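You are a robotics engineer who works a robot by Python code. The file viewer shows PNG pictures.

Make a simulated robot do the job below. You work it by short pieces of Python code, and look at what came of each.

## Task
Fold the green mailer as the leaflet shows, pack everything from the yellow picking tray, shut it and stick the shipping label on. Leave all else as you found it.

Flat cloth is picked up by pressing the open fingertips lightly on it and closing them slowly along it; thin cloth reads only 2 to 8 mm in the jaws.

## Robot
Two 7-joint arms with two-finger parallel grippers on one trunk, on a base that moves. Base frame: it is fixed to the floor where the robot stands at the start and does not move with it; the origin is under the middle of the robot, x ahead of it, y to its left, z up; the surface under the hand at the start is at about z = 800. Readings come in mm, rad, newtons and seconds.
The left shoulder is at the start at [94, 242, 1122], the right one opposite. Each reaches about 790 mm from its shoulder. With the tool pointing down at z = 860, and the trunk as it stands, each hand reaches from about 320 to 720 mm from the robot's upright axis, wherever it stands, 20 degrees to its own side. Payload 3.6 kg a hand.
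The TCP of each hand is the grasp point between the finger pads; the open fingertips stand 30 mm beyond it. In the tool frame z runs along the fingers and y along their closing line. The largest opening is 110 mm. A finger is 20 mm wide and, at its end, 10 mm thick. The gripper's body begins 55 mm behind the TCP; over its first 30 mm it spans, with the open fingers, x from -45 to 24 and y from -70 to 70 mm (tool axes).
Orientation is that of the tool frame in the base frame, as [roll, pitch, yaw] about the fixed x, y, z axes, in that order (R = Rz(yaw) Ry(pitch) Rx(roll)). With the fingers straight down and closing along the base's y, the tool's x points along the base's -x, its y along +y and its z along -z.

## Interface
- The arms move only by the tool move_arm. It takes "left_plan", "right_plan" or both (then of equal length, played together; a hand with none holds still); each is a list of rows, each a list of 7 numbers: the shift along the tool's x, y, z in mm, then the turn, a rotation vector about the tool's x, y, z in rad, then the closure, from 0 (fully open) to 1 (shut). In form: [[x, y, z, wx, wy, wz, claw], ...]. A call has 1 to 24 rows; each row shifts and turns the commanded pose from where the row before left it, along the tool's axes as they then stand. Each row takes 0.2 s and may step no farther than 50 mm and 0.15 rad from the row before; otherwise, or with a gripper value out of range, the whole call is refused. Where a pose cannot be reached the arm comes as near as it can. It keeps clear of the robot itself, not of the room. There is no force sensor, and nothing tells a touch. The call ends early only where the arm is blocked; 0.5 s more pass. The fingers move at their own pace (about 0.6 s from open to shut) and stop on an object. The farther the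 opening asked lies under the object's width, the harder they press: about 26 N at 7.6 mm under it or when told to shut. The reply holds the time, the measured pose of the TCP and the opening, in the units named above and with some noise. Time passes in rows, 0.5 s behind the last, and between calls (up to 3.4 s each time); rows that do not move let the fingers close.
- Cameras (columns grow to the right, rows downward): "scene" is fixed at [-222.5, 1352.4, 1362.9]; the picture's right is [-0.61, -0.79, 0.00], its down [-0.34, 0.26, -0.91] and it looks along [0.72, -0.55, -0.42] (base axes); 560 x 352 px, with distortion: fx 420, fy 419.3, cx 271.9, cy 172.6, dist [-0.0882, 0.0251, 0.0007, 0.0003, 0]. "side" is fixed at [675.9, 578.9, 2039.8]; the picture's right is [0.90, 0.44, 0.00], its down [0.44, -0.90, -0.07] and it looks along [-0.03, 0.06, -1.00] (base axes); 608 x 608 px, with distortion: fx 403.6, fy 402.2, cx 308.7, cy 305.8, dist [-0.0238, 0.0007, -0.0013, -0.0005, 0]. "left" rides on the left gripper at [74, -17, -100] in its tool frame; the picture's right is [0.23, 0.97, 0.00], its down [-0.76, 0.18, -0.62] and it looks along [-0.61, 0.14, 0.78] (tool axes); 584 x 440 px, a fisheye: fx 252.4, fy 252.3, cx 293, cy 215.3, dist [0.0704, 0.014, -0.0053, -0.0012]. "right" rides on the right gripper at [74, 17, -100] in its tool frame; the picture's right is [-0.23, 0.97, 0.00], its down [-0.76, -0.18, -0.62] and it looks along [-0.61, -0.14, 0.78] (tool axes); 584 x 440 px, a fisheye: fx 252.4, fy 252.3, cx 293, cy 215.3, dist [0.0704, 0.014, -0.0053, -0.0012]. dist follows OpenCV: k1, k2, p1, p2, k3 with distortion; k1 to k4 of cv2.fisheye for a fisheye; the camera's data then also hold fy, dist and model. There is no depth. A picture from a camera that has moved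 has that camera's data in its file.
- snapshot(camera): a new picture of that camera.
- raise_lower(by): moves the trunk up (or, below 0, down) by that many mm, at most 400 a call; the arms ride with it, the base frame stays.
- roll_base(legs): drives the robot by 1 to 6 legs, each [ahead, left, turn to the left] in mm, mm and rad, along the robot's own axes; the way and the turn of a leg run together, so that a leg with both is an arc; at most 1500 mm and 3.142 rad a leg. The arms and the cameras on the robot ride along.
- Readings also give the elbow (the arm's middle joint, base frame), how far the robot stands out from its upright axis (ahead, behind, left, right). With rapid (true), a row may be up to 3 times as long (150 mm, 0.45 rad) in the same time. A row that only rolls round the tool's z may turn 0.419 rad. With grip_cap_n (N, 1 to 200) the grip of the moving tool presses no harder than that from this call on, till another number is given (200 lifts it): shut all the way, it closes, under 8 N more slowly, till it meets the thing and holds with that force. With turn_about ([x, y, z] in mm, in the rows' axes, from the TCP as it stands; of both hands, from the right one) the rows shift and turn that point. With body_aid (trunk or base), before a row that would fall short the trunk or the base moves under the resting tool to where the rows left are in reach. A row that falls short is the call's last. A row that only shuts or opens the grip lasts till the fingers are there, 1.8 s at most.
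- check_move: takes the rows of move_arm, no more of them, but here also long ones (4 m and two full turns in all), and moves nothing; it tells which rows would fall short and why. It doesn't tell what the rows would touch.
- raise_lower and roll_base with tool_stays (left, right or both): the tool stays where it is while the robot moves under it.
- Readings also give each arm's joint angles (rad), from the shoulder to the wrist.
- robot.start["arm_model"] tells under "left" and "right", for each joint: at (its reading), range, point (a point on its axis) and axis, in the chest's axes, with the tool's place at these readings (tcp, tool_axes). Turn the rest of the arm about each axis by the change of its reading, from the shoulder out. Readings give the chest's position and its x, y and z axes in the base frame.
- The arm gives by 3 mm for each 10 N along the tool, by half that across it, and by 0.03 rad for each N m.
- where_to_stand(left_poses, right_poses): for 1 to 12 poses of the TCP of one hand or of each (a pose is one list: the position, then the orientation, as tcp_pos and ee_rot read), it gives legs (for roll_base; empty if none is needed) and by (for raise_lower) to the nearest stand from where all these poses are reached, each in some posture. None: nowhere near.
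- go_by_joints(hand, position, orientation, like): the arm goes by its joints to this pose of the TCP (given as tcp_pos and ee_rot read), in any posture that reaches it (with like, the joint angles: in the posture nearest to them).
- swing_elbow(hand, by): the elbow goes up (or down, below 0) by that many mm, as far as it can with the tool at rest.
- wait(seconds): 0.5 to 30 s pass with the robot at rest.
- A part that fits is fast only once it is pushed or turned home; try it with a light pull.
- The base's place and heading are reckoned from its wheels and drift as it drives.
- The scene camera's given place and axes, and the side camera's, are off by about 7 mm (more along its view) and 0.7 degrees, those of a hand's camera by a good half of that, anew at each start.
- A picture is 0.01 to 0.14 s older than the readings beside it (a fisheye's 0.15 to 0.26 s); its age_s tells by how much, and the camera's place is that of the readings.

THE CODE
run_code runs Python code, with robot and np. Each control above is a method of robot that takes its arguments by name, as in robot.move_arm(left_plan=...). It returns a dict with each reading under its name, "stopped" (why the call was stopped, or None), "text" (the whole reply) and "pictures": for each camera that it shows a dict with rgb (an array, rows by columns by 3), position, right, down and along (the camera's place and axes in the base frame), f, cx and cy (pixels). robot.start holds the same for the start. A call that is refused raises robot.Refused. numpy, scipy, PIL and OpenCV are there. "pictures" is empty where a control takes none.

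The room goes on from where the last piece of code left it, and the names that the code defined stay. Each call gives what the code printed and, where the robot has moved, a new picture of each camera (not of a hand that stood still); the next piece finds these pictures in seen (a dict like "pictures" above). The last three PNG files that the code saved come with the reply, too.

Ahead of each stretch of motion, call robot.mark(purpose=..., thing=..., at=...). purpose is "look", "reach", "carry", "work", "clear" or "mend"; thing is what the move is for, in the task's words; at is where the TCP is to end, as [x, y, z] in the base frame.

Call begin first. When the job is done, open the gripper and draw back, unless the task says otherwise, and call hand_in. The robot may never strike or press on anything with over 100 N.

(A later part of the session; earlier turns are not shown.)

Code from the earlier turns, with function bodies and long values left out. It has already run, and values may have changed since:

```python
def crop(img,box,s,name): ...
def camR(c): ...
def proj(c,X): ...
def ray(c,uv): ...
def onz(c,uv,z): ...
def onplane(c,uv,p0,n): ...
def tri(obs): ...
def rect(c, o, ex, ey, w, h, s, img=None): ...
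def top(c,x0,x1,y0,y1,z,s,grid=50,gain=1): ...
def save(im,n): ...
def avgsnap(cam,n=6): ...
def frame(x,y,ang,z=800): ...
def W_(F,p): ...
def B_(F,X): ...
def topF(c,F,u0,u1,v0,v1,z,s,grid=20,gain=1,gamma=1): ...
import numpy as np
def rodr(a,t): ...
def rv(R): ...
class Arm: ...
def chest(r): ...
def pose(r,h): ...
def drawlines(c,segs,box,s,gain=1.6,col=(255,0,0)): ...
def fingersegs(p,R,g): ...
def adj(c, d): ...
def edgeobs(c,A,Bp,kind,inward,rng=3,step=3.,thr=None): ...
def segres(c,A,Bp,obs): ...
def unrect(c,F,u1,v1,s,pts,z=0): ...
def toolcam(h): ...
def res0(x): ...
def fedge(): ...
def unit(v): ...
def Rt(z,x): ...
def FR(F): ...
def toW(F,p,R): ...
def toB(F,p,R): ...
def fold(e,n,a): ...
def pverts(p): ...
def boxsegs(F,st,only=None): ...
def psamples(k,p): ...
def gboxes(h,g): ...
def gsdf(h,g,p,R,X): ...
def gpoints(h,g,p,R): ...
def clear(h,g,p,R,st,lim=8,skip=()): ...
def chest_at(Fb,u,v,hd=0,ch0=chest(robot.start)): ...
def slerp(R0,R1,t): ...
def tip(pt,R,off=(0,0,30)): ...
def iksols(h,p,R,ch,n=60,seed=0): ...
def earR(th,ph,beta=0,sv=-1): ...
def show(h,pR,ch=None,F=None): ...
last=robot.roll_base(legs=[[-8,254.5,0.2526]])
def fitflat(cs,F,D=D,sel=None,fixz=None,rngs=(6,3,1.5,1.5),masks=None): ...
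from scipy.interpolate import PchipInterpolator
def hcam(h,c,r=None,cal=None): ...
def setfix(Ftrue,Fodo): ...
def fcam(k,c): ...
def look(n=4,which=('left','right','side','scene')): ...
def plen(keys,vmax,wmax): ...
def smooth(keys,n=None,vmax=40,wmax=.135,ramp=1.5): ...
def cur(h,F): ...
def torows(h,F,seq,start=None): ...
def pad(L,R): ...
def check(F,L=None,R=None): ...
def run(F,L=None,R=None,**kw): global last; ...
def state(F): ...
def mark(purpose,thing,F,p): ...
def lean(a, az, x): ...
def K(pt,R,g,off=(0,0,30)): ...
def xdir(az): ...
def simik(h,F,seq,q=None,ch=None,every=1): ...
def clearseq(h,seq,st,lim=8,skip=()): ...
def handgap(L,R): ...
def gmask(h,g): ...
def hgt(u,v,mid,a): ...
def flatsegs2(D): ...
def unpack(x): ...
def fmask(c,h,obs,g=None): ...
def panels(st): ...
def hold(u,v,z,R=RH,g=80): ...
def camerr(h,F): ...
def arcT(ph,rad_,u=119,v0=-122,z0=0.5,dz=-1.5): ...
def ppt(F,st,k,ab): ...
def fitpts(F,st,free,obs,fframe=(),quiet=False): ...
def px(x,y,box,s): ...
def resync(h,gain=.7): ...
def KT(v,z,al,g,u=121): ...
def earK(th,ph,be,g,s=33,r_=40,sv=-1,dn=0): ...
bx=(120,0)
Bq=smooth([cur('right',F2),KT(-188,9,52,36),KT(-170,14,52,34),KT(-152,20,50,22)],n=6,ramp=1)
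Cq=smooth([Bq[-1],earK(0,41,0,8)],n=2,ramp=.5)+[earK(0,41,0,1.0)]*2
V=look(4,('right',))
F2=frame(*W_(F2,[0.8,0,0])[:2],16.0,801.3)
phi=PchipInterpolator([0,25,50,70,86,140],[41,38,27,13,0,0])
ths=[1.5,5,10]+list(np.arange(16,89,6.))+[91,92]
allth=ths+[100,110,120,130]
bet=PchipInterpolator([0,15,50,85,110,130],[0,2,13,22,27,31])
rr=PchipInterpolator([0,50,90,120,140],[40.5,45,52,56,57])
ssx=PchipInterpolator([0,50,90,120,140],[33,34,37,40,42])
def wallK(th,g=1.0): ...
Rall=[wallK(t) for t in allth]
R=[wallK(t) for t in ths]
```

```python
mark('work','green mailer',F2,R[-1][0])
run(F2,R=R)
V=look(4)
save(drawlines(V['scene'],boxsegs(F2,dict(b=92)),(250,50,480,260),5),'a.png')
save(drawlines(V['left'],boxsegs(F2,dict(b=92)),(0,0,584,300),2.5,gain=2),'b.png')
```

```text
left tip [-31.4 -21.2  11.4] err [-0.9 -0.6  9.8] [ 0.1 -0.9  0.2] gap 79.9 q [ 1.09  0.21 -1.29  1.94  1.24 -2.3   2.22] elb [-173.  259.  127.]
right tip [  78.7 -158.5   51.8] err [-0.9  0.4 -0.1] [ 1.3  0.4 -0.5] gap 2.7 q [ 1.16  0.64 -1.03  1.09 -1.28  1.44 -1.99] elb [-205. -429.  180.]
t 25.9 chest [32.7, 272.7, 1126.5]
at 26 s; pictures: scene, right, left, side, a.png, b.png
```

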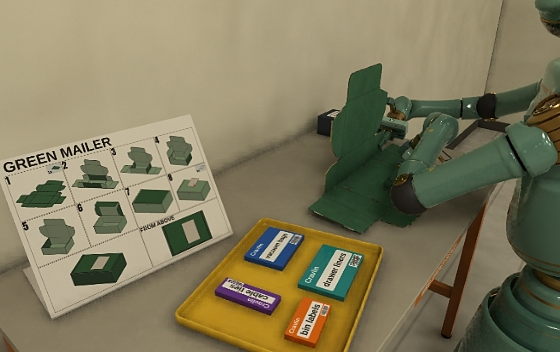

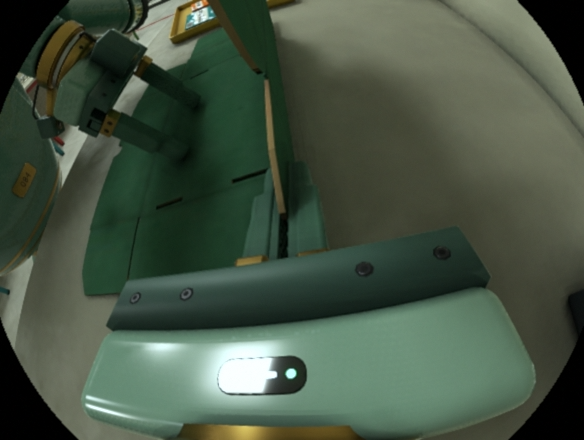

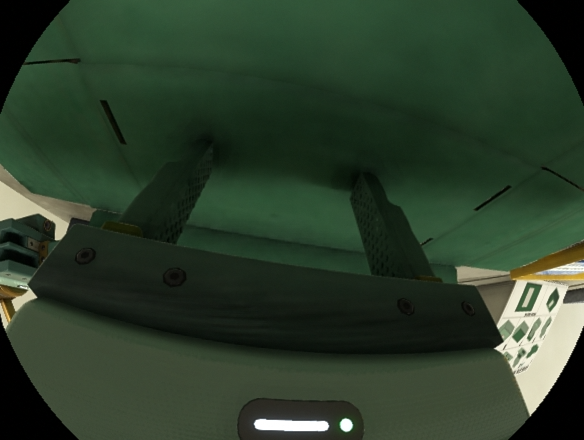

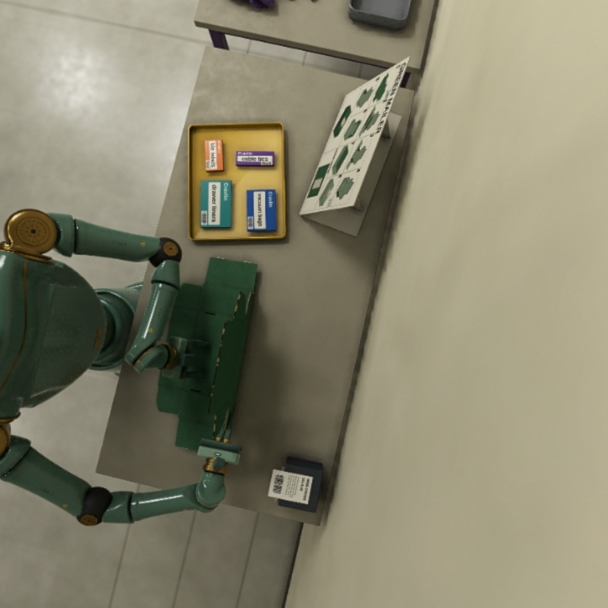

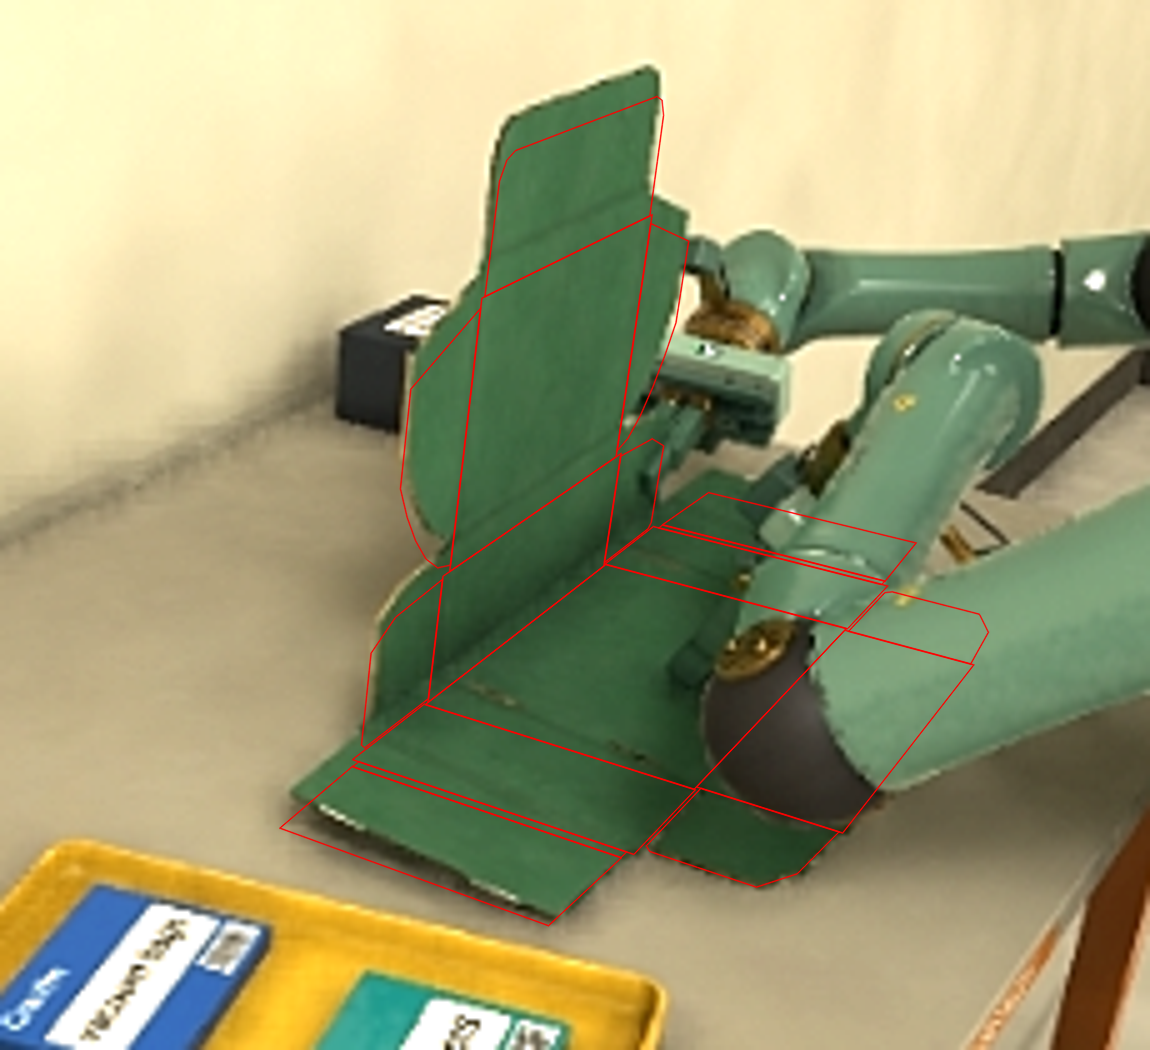

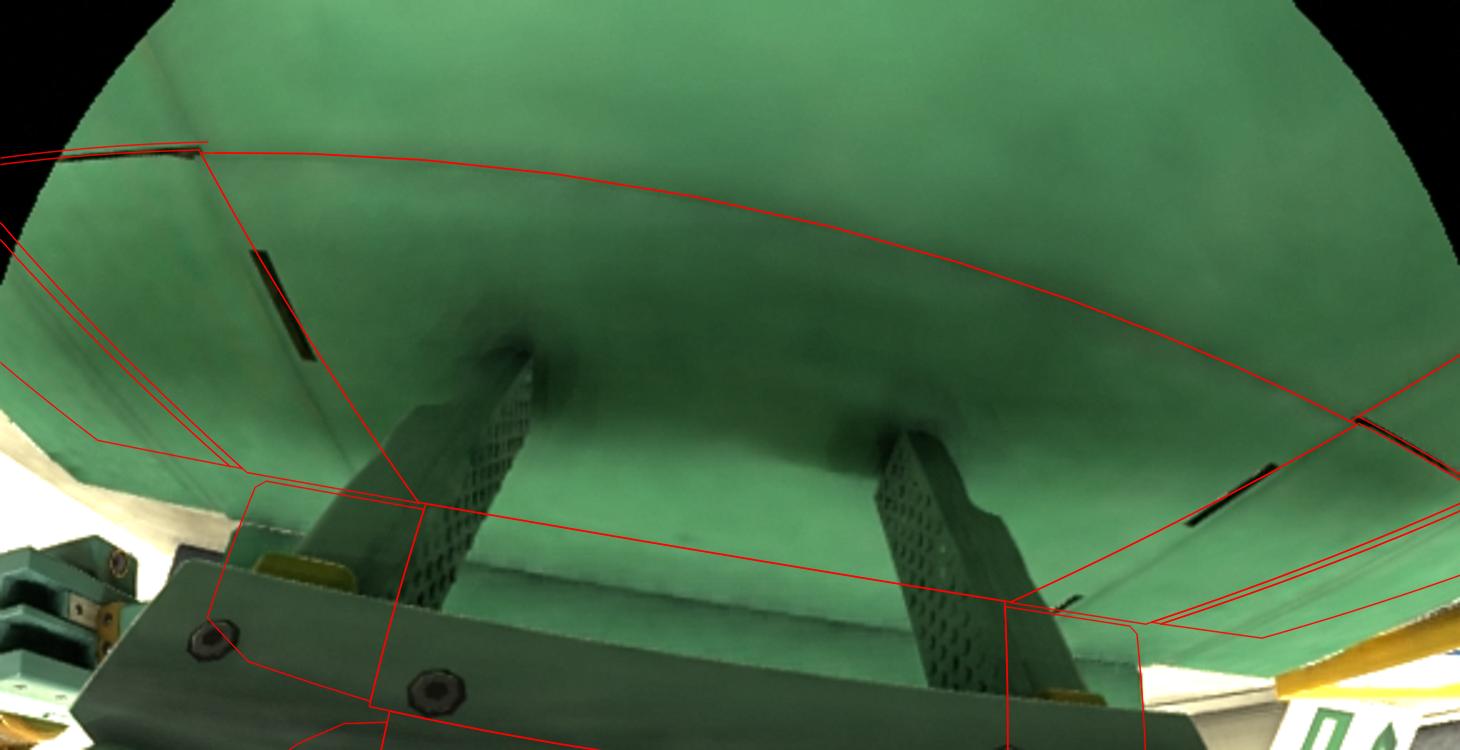

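```python
R=[earK(92,-1,22.5,5.5,37,50),earK(92,-2,22.5,5.5,37,49)]
run(F2,R=R)
V=look(4)
save(drawlines(V['scene'],boxsegs(F2,dict(b=92)),(250,50,480,260),5),'a.png')
save(drawlines(V['right'],boxsegs(F2,dict(b=92)),(60,0,460,310),3.4,gain=2),'b.png')
```

```text
left tip [-32.2 -21.2   6.1] err [-1.5 -0.5  4.7] [ 0.  -0.5  0. ] gap 80.2 q [ 1.08  0.21 -1.3   1.94  1.23 -2.28  2.21] elb [-173.  261.  126.]
right tip [  83.2 -160.    50.2] err [ 1.9 -1.1  2.2] [ 0.1 -0.2 -0.8] gap 6.3 q [ 1.19  0.62 -1.05  1.02 -1.29  1.5  -2.05] elb [-198. -420.  181.]
t 26.6 chest [33.1, 272.8, 1126.2]
at 27 s; pictures: scene, right, left, side, a.png, b.png
```

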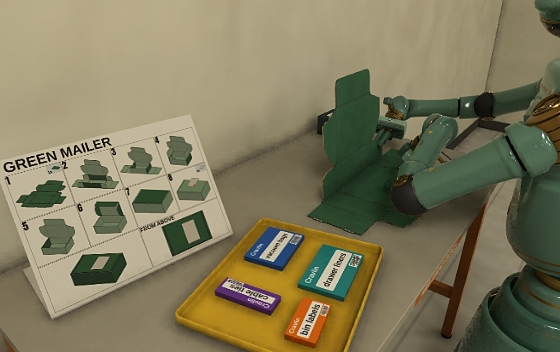

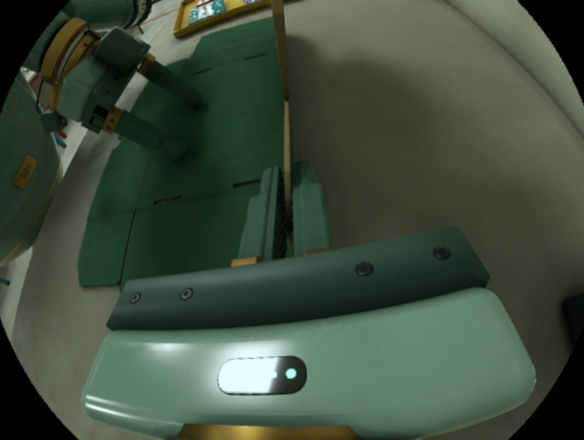

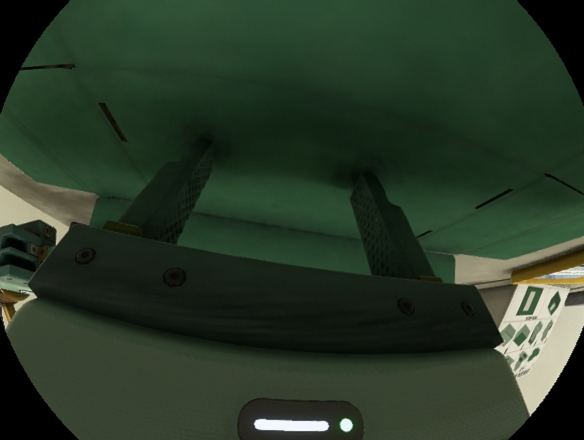

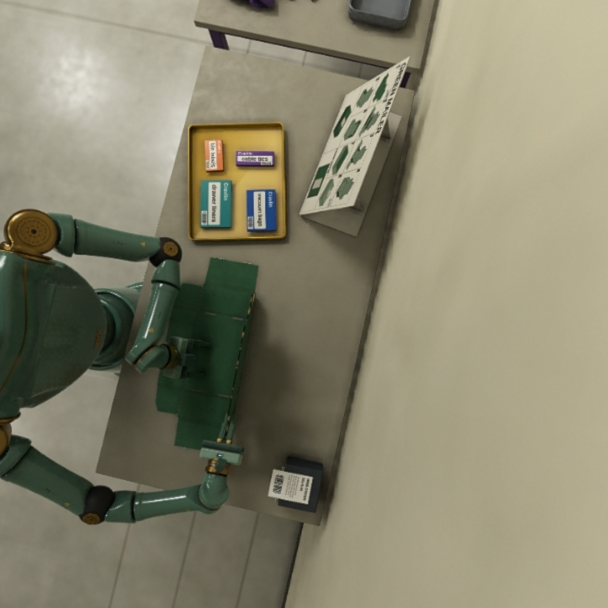

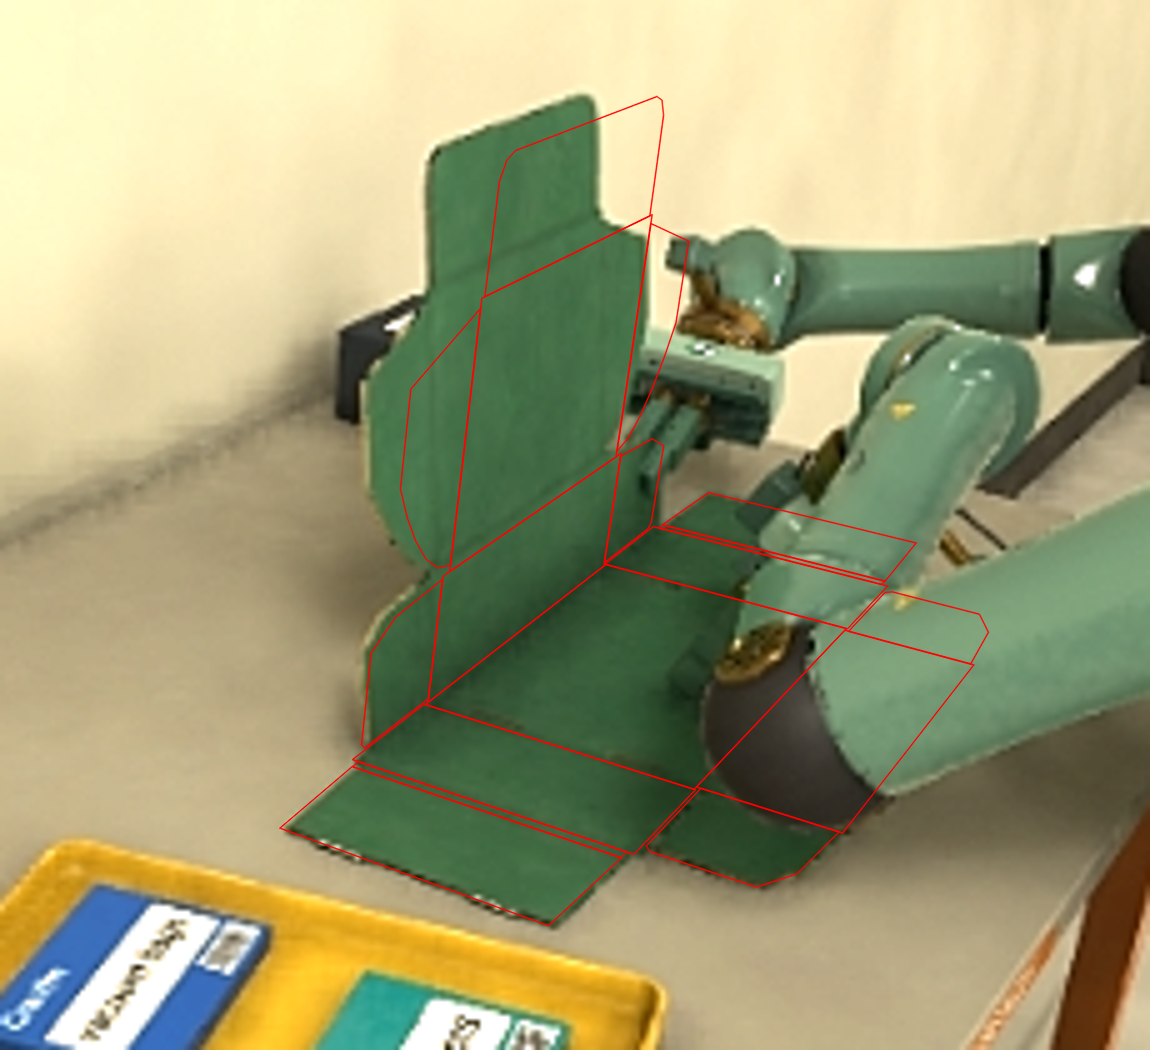

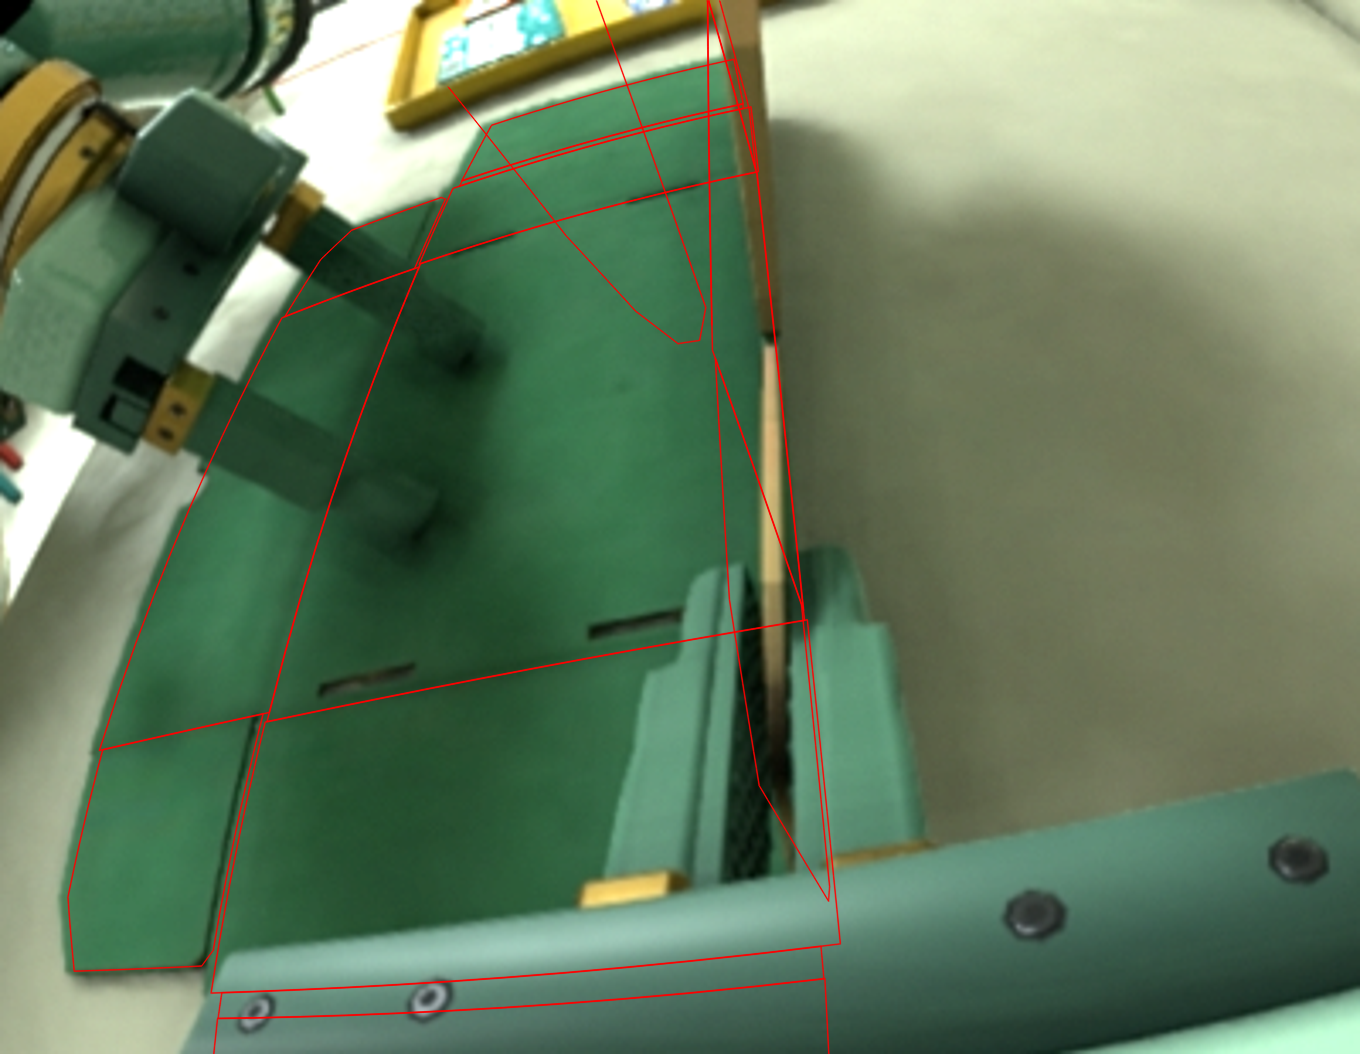

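```python
def gboxes(h,g):
    cy=-19 if h=='left' else 19; B={}
    for s,n in ((1,'+'),(-1,'-')):
        B['tip'+n]=((0,s*(g/2+5),15),(10,5,15)); B['fing'+n]=((0,s*(g/2+8),-27.5),(11,8,27.5))
    B['body']=((0,0,-85),(25,71,30)); B['motor']=((-23,0,-80),(23,28,25)); B['cam']=((81,cy,-109),(20,20,20)); B['strut']=((45,cy*.7,-122),(25,10,12)); B['neck']=((0,0,-140),(38,38,28))
    return B
def wK(th,g=5.5,ph=-2): return earK(th,ph,22.5+max(0,th-92)*.08,g,37,49)
up=[95,100,106,112,117,120,121]
R=[wK(t) for t in up]+[wK(121)]
clearseq('right',R,lambda i:dict(b=(up+[121])[i]-6),20,skip=['eBR']); check(F2,R=R)
run(F2,R=R)
V=look(4)
save(drawlines(V['scene'],boxsegs(F2,dict(b=112)),(250,50,480,260),5),'a.png')
save(drawlines(V['right'],boxsegs(F2,dict(b=112)),(60,0,460,310),3.4,gain=2),'b.png')
```

```text
right 5 ['iR:body:19']
right 6 ['iR:body:18']
right 7 ['iR:body:18']
right 8 rows, max step 6.4 0.105
every row is in reach
left tip [-32.2 -21.1   6.4] err [-1.5 -0.4  5. ] [-0.  -0.5  0.1] gap 80.2 q [ 1.08  0.21 -1.3   1.94  1.22 -2.27  2.2 ] elb [-173.  261.  126.]
right tip [  59.2 -160.3   45.8] err [ 1.8 -1.3  3.9] [ 0.3 -0.2 -0.4] gap 7.3 q [ 0.95  0.78 -0.89  1.42 -1.28  1.1  -2.24] elb [-254. -461.  156.]
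t 28.5 chest [32.6, 272.7, 1126.2]
at 29 s; pictures: scene, right, side, a.png, b.png
```

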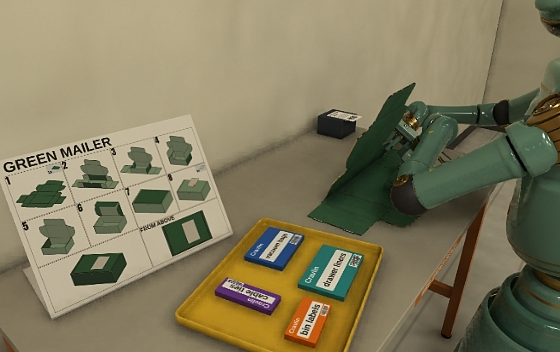

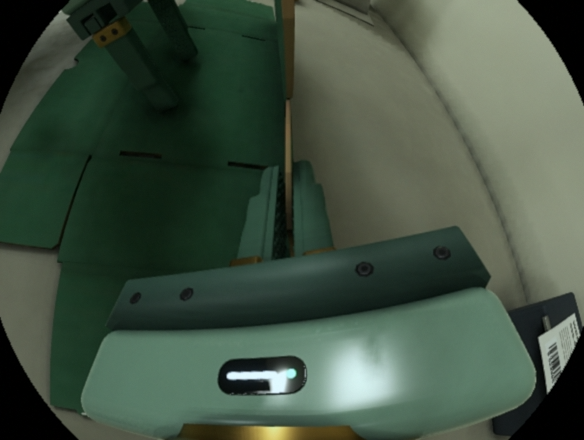

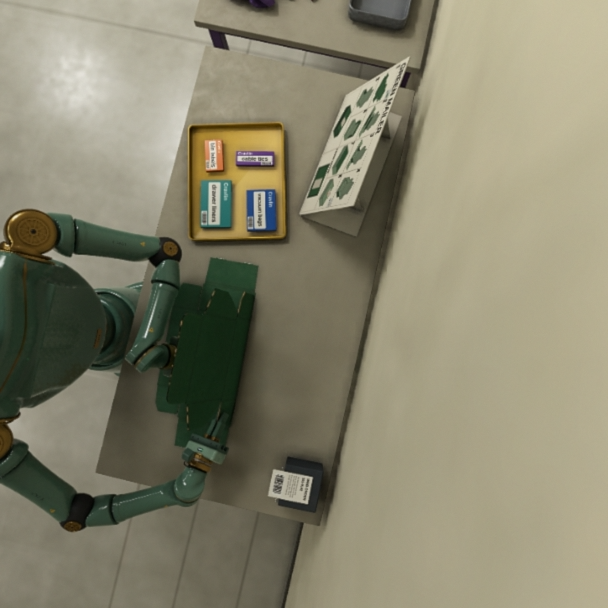

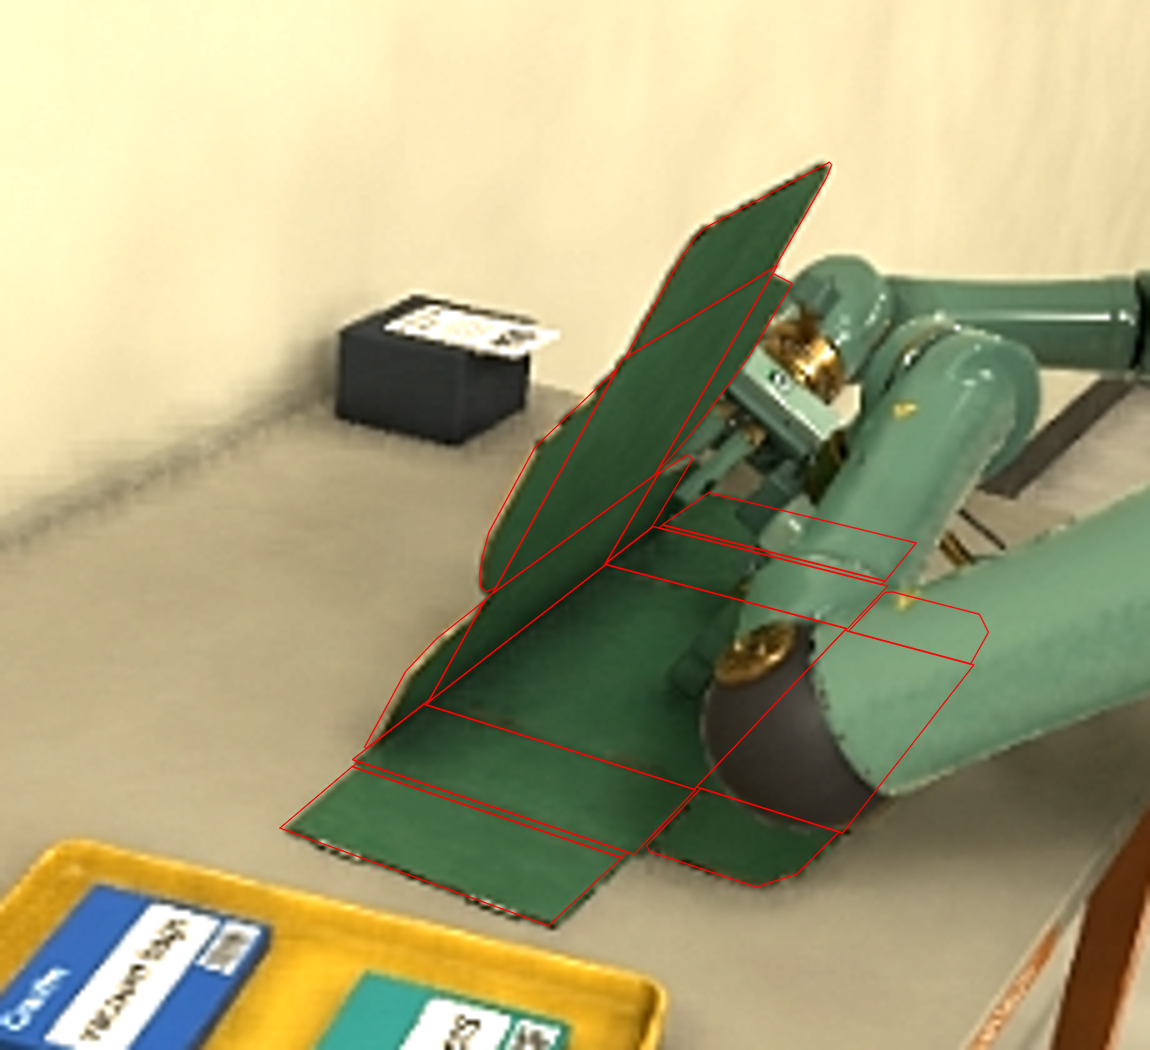

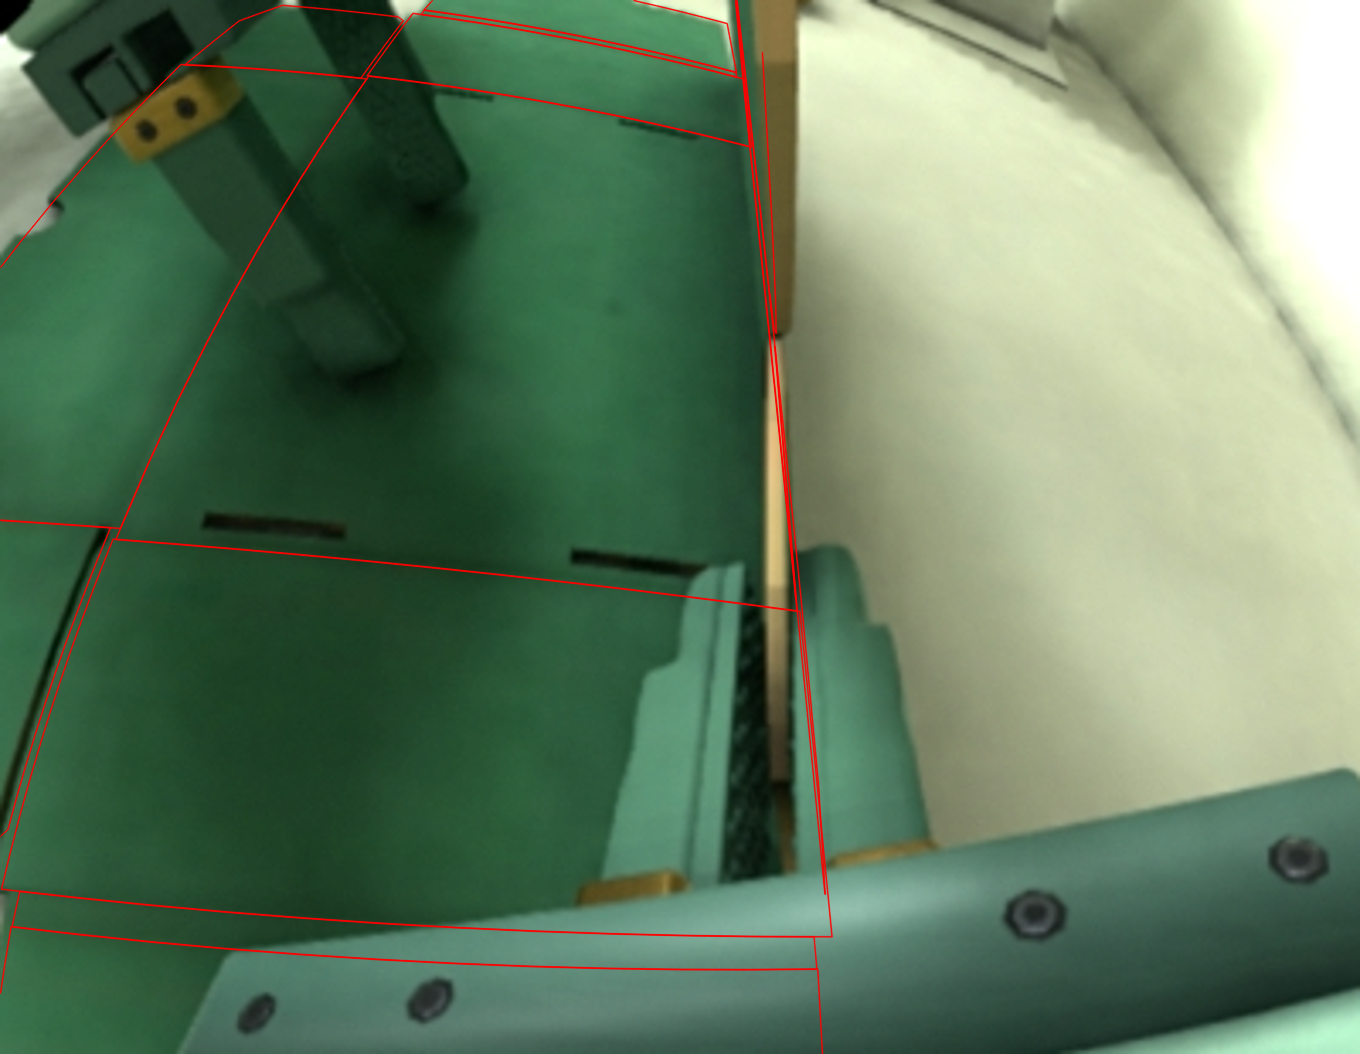

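```python
R=[wK(118,6),wK(112,8),wK(105,14),wK(98,26),wK(92,40),wK(88,50)]
run(F2,R=R)
V=look(4)
save(drawlines(V['scene'],boxsegs(F2,dict(b=90)),(250,50,480,260),5),'a.png')
save(drawlines(V['right'],boxsegs(F2,dict(b=90)),(60,0,460,310),3.4,gain=2),'b.png')
```

```text
left tip [-32.3 -21.1   6.1] err [-1.5 -0.4  4.7] [ 0.  -0.4  0.2] gap 80.2 q [ 1.08  0.21 -1.3   1.94  1.22 -2.28  2.2 ] elb [-173.  261.  126.]
right tip [  84.3 -159.    47.6] err [-0.1  0.  -0.3] [-0.1  0.1 -0.2] gap 50.2 q [ 1.22  0.58 -1.08  0.94 -1.3   1.57 -2.05] elb [-189. -409.  189.]
t 30.2 chest [32.8, 273.0, 1126.2]
at 30 s; pictures: scene, right, side, a.png, b.png
```

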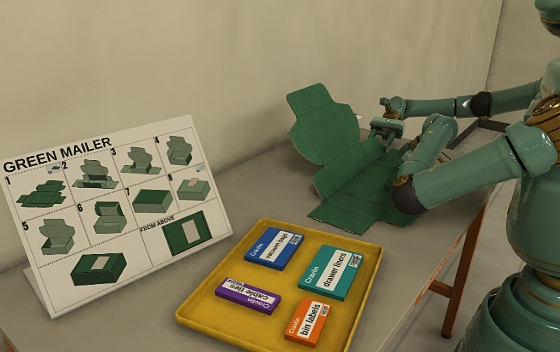

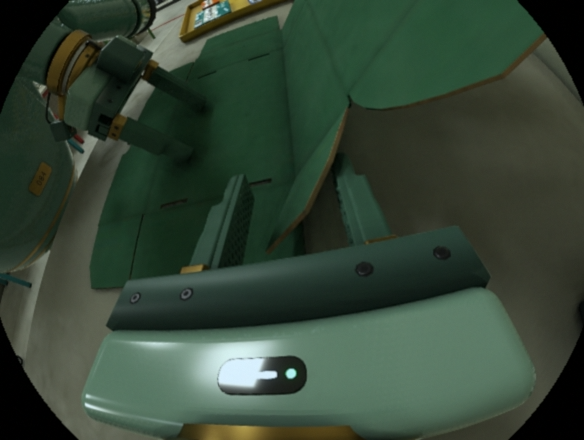

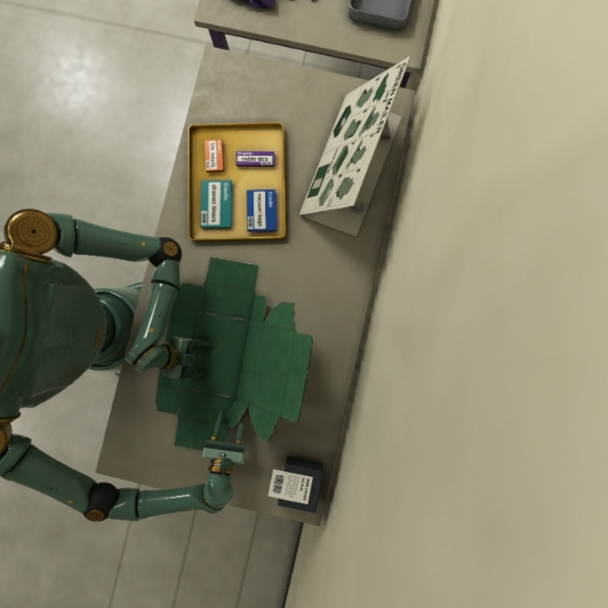

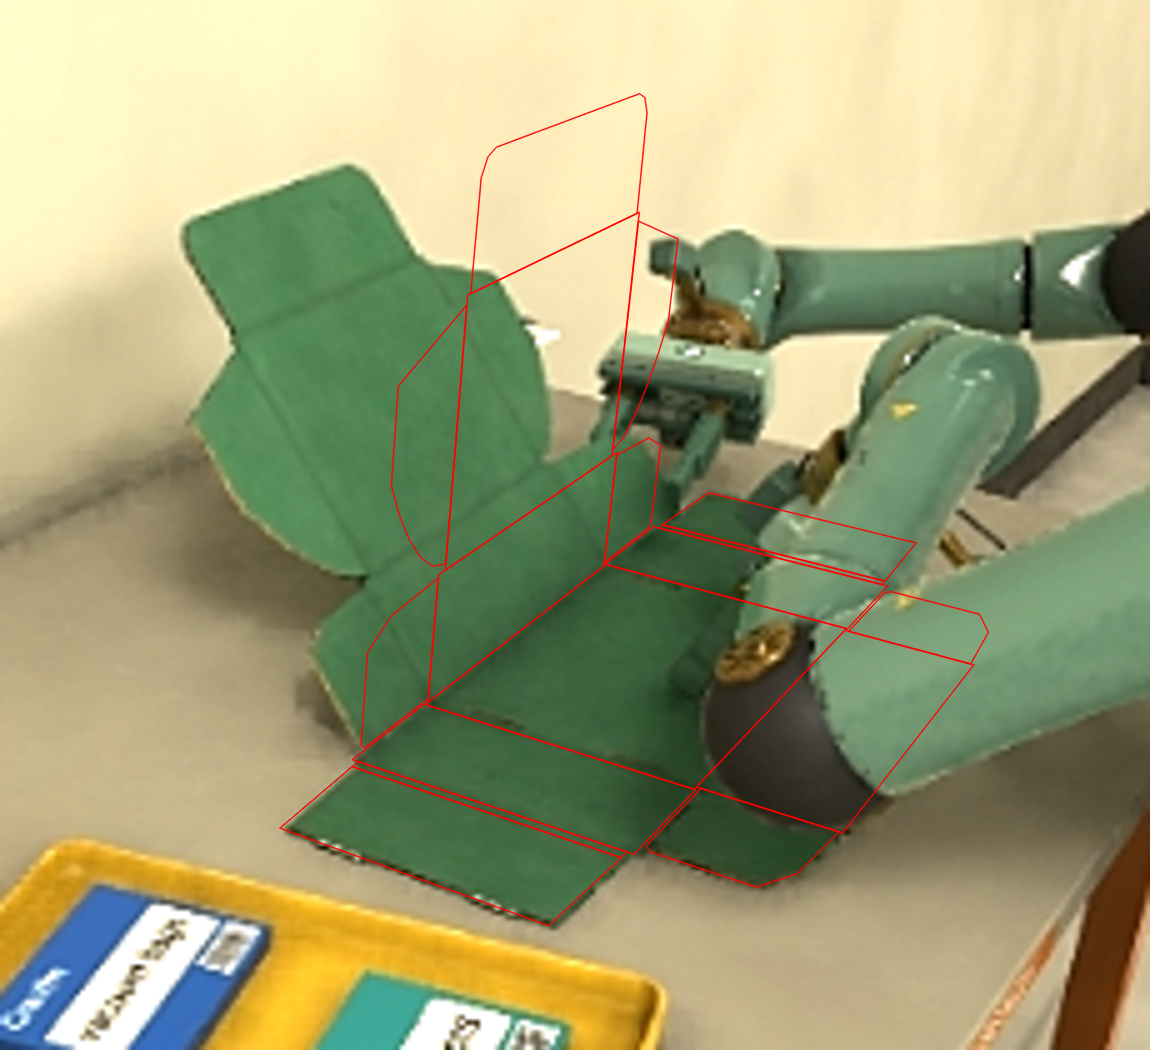

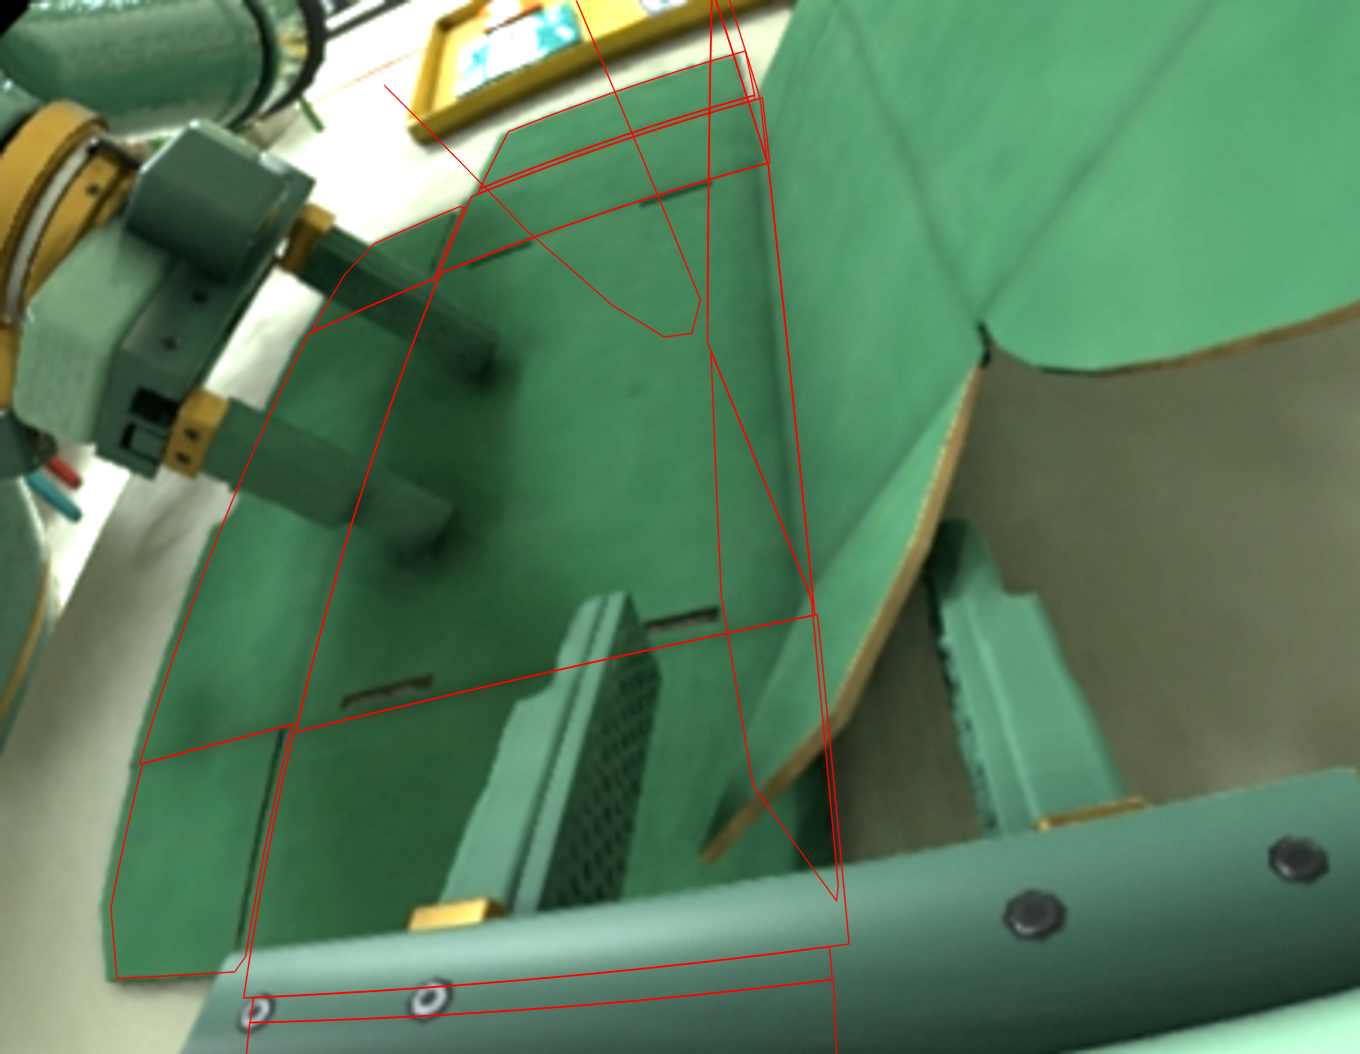

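```python
bs=(250,50); br=(60,0)
obs=[(V['scene'],'t',(75.5,94),px(192,218,bs,5)),(V['scene'],'t',(75.5,-94),px(348,165,bs,5)),(V['scene'],'fL',(71.3,128),px(192,417,bs,5)),(V['scene'],'lid',(159.5,114),px(235,343,bs,5)),(V['scene'],'lid',(159.5,-114),px(420,262,bs,5)),
(V['scene'],'b',(80.2,122),px(366,581,bs,5)),(V['scene'],'eBL',(77.2,62.5),px(315,655,bs,5)),
(V['right'],'b',(80.2,-122),px(985,358,br,3.4)),(V['right'],'eBR',(77.2,62.5),px(705,858,br,3.4)),(V['right'],'eBR',(53,74.7),px(838,718,br,3.4))]
_,st=fitpts(F2,dict(b=53,eBR=35),['b','lid','t','eBR','eBL'],obs)
p,Q=toB(F2,*pose(last,'right')); print(clear('right',50.2,p,Q,st,10))
save(drawlines(V['scene'],boxsegs(F2,st),(250,50,480,260),5),'a.png')
save(drawlines(V['right'],boxsegs(F2,st),(200,60,440,290),5.5,gain=2.5),'b.png')
```

```text
{'b': 59.4, 'lid': -11.9, 't': 5.4, 'eBR': 26.4, 'eBL': -0.6} [0. 0. 0.] 16.0 res [ -1.3  -0.4   0.1  -1.1  -0.6  -0.1  -1.2  -1.1  -0.3  -1.5   1.4  -1.3  -0.2  -0.9 -11.5  -5.7  12.5 -45.7  -0.2 -54.5]
['eBR:fing-:8']
at 30 s; pictures: a.png, b.png
```

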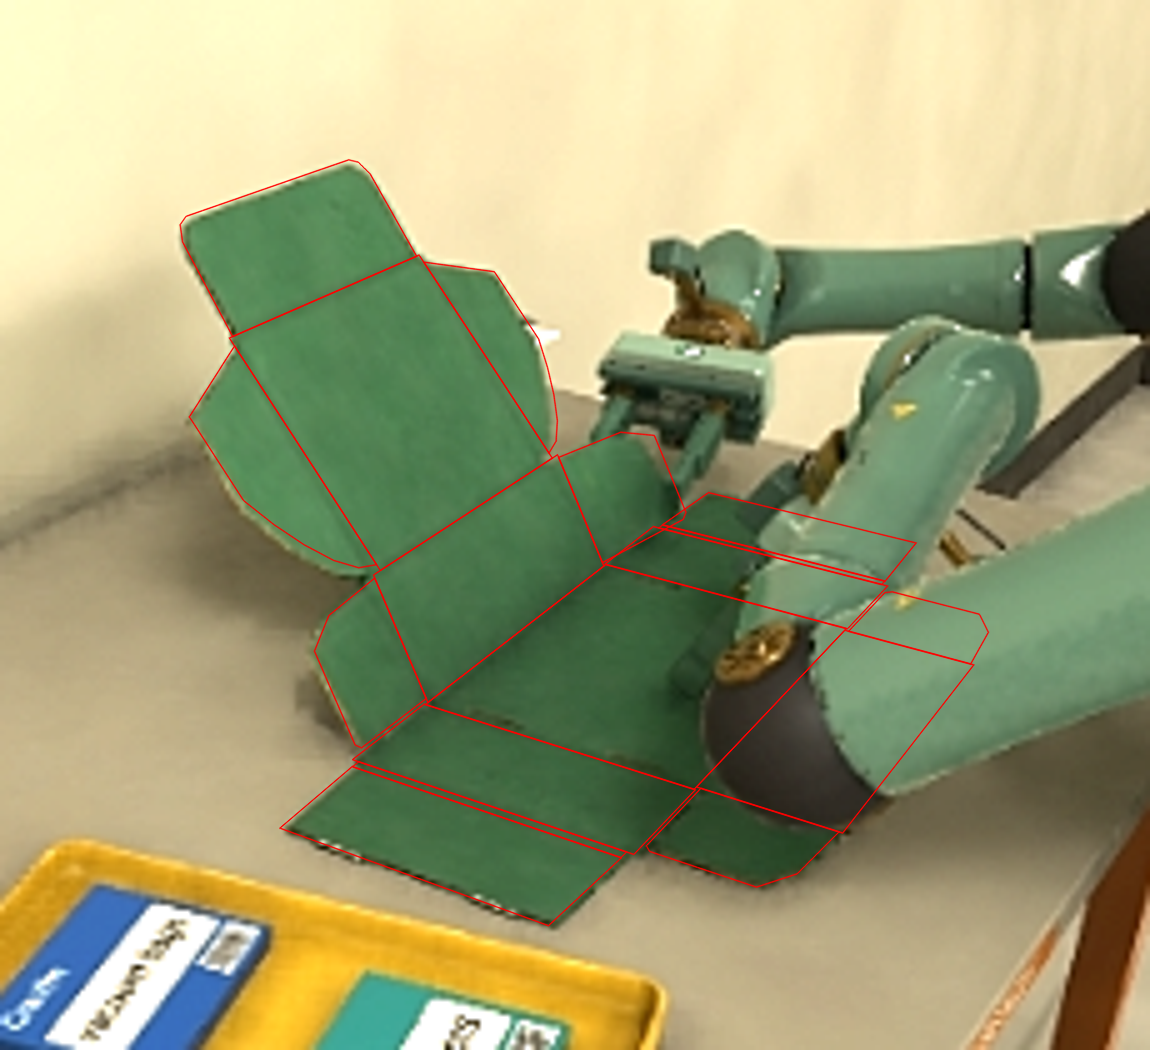

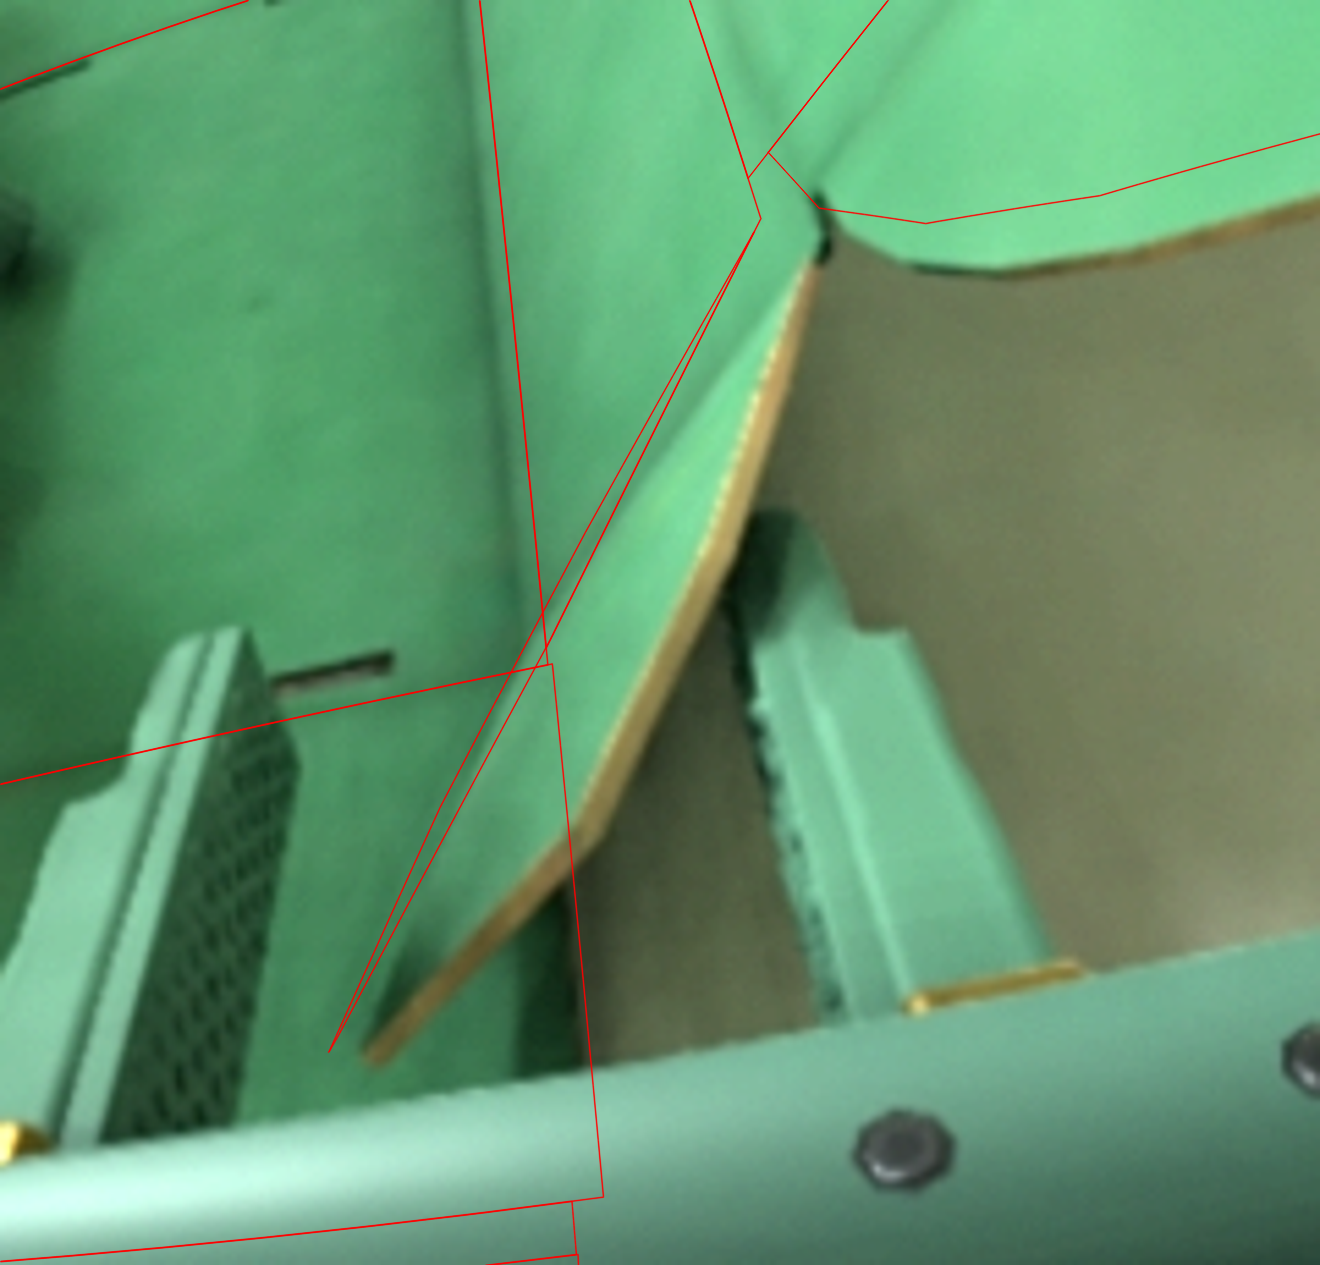

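```python
b2=(200,60)
obs=obs[:7]+[(V['right'],'b',(80.2,-122),px(822,250,b2,5.5)),(V['right'],'eBR',(77.2,62.5),px(585,838,b2,5.5)),(V['right'],'eBR',(77.2,6),px(372,1055,b2,5.5)),(V['right'],'eBR',(53,74.7),px(722,552,b2,5.5))]
Fx,st=fitpts(F2,dict(b=53,eBR=25),['b','lid','t','eBR','eBL'],obs,fframe=('x','y'))
print(clear('right',50.2,*toB(Fx,*pose(last,'right')),st,10))
save(drawlines(V['right'],boxsegs(Fx,st),(60,0,560,310),3,gain=2),'b.png')
```

```text
{'b': 51.2, 'lid': 0.3, 't': 0.3, 'eBR': 21.7, 'eBL': 4.0} [-3.   0.7  0. ] 16.0 res [-1.2 -0.2  0.1 -1.  -0.7  0.2 -0.8 -1.1  0.2 -1.5 -0.8  0.3 -0.2 -0.3 -0.2 -0.2  0.9 -1.8 -0.6  1.1 -0.8  1.2]
['eBR:tip+:1']
at 30 s; pictures: b.png
```

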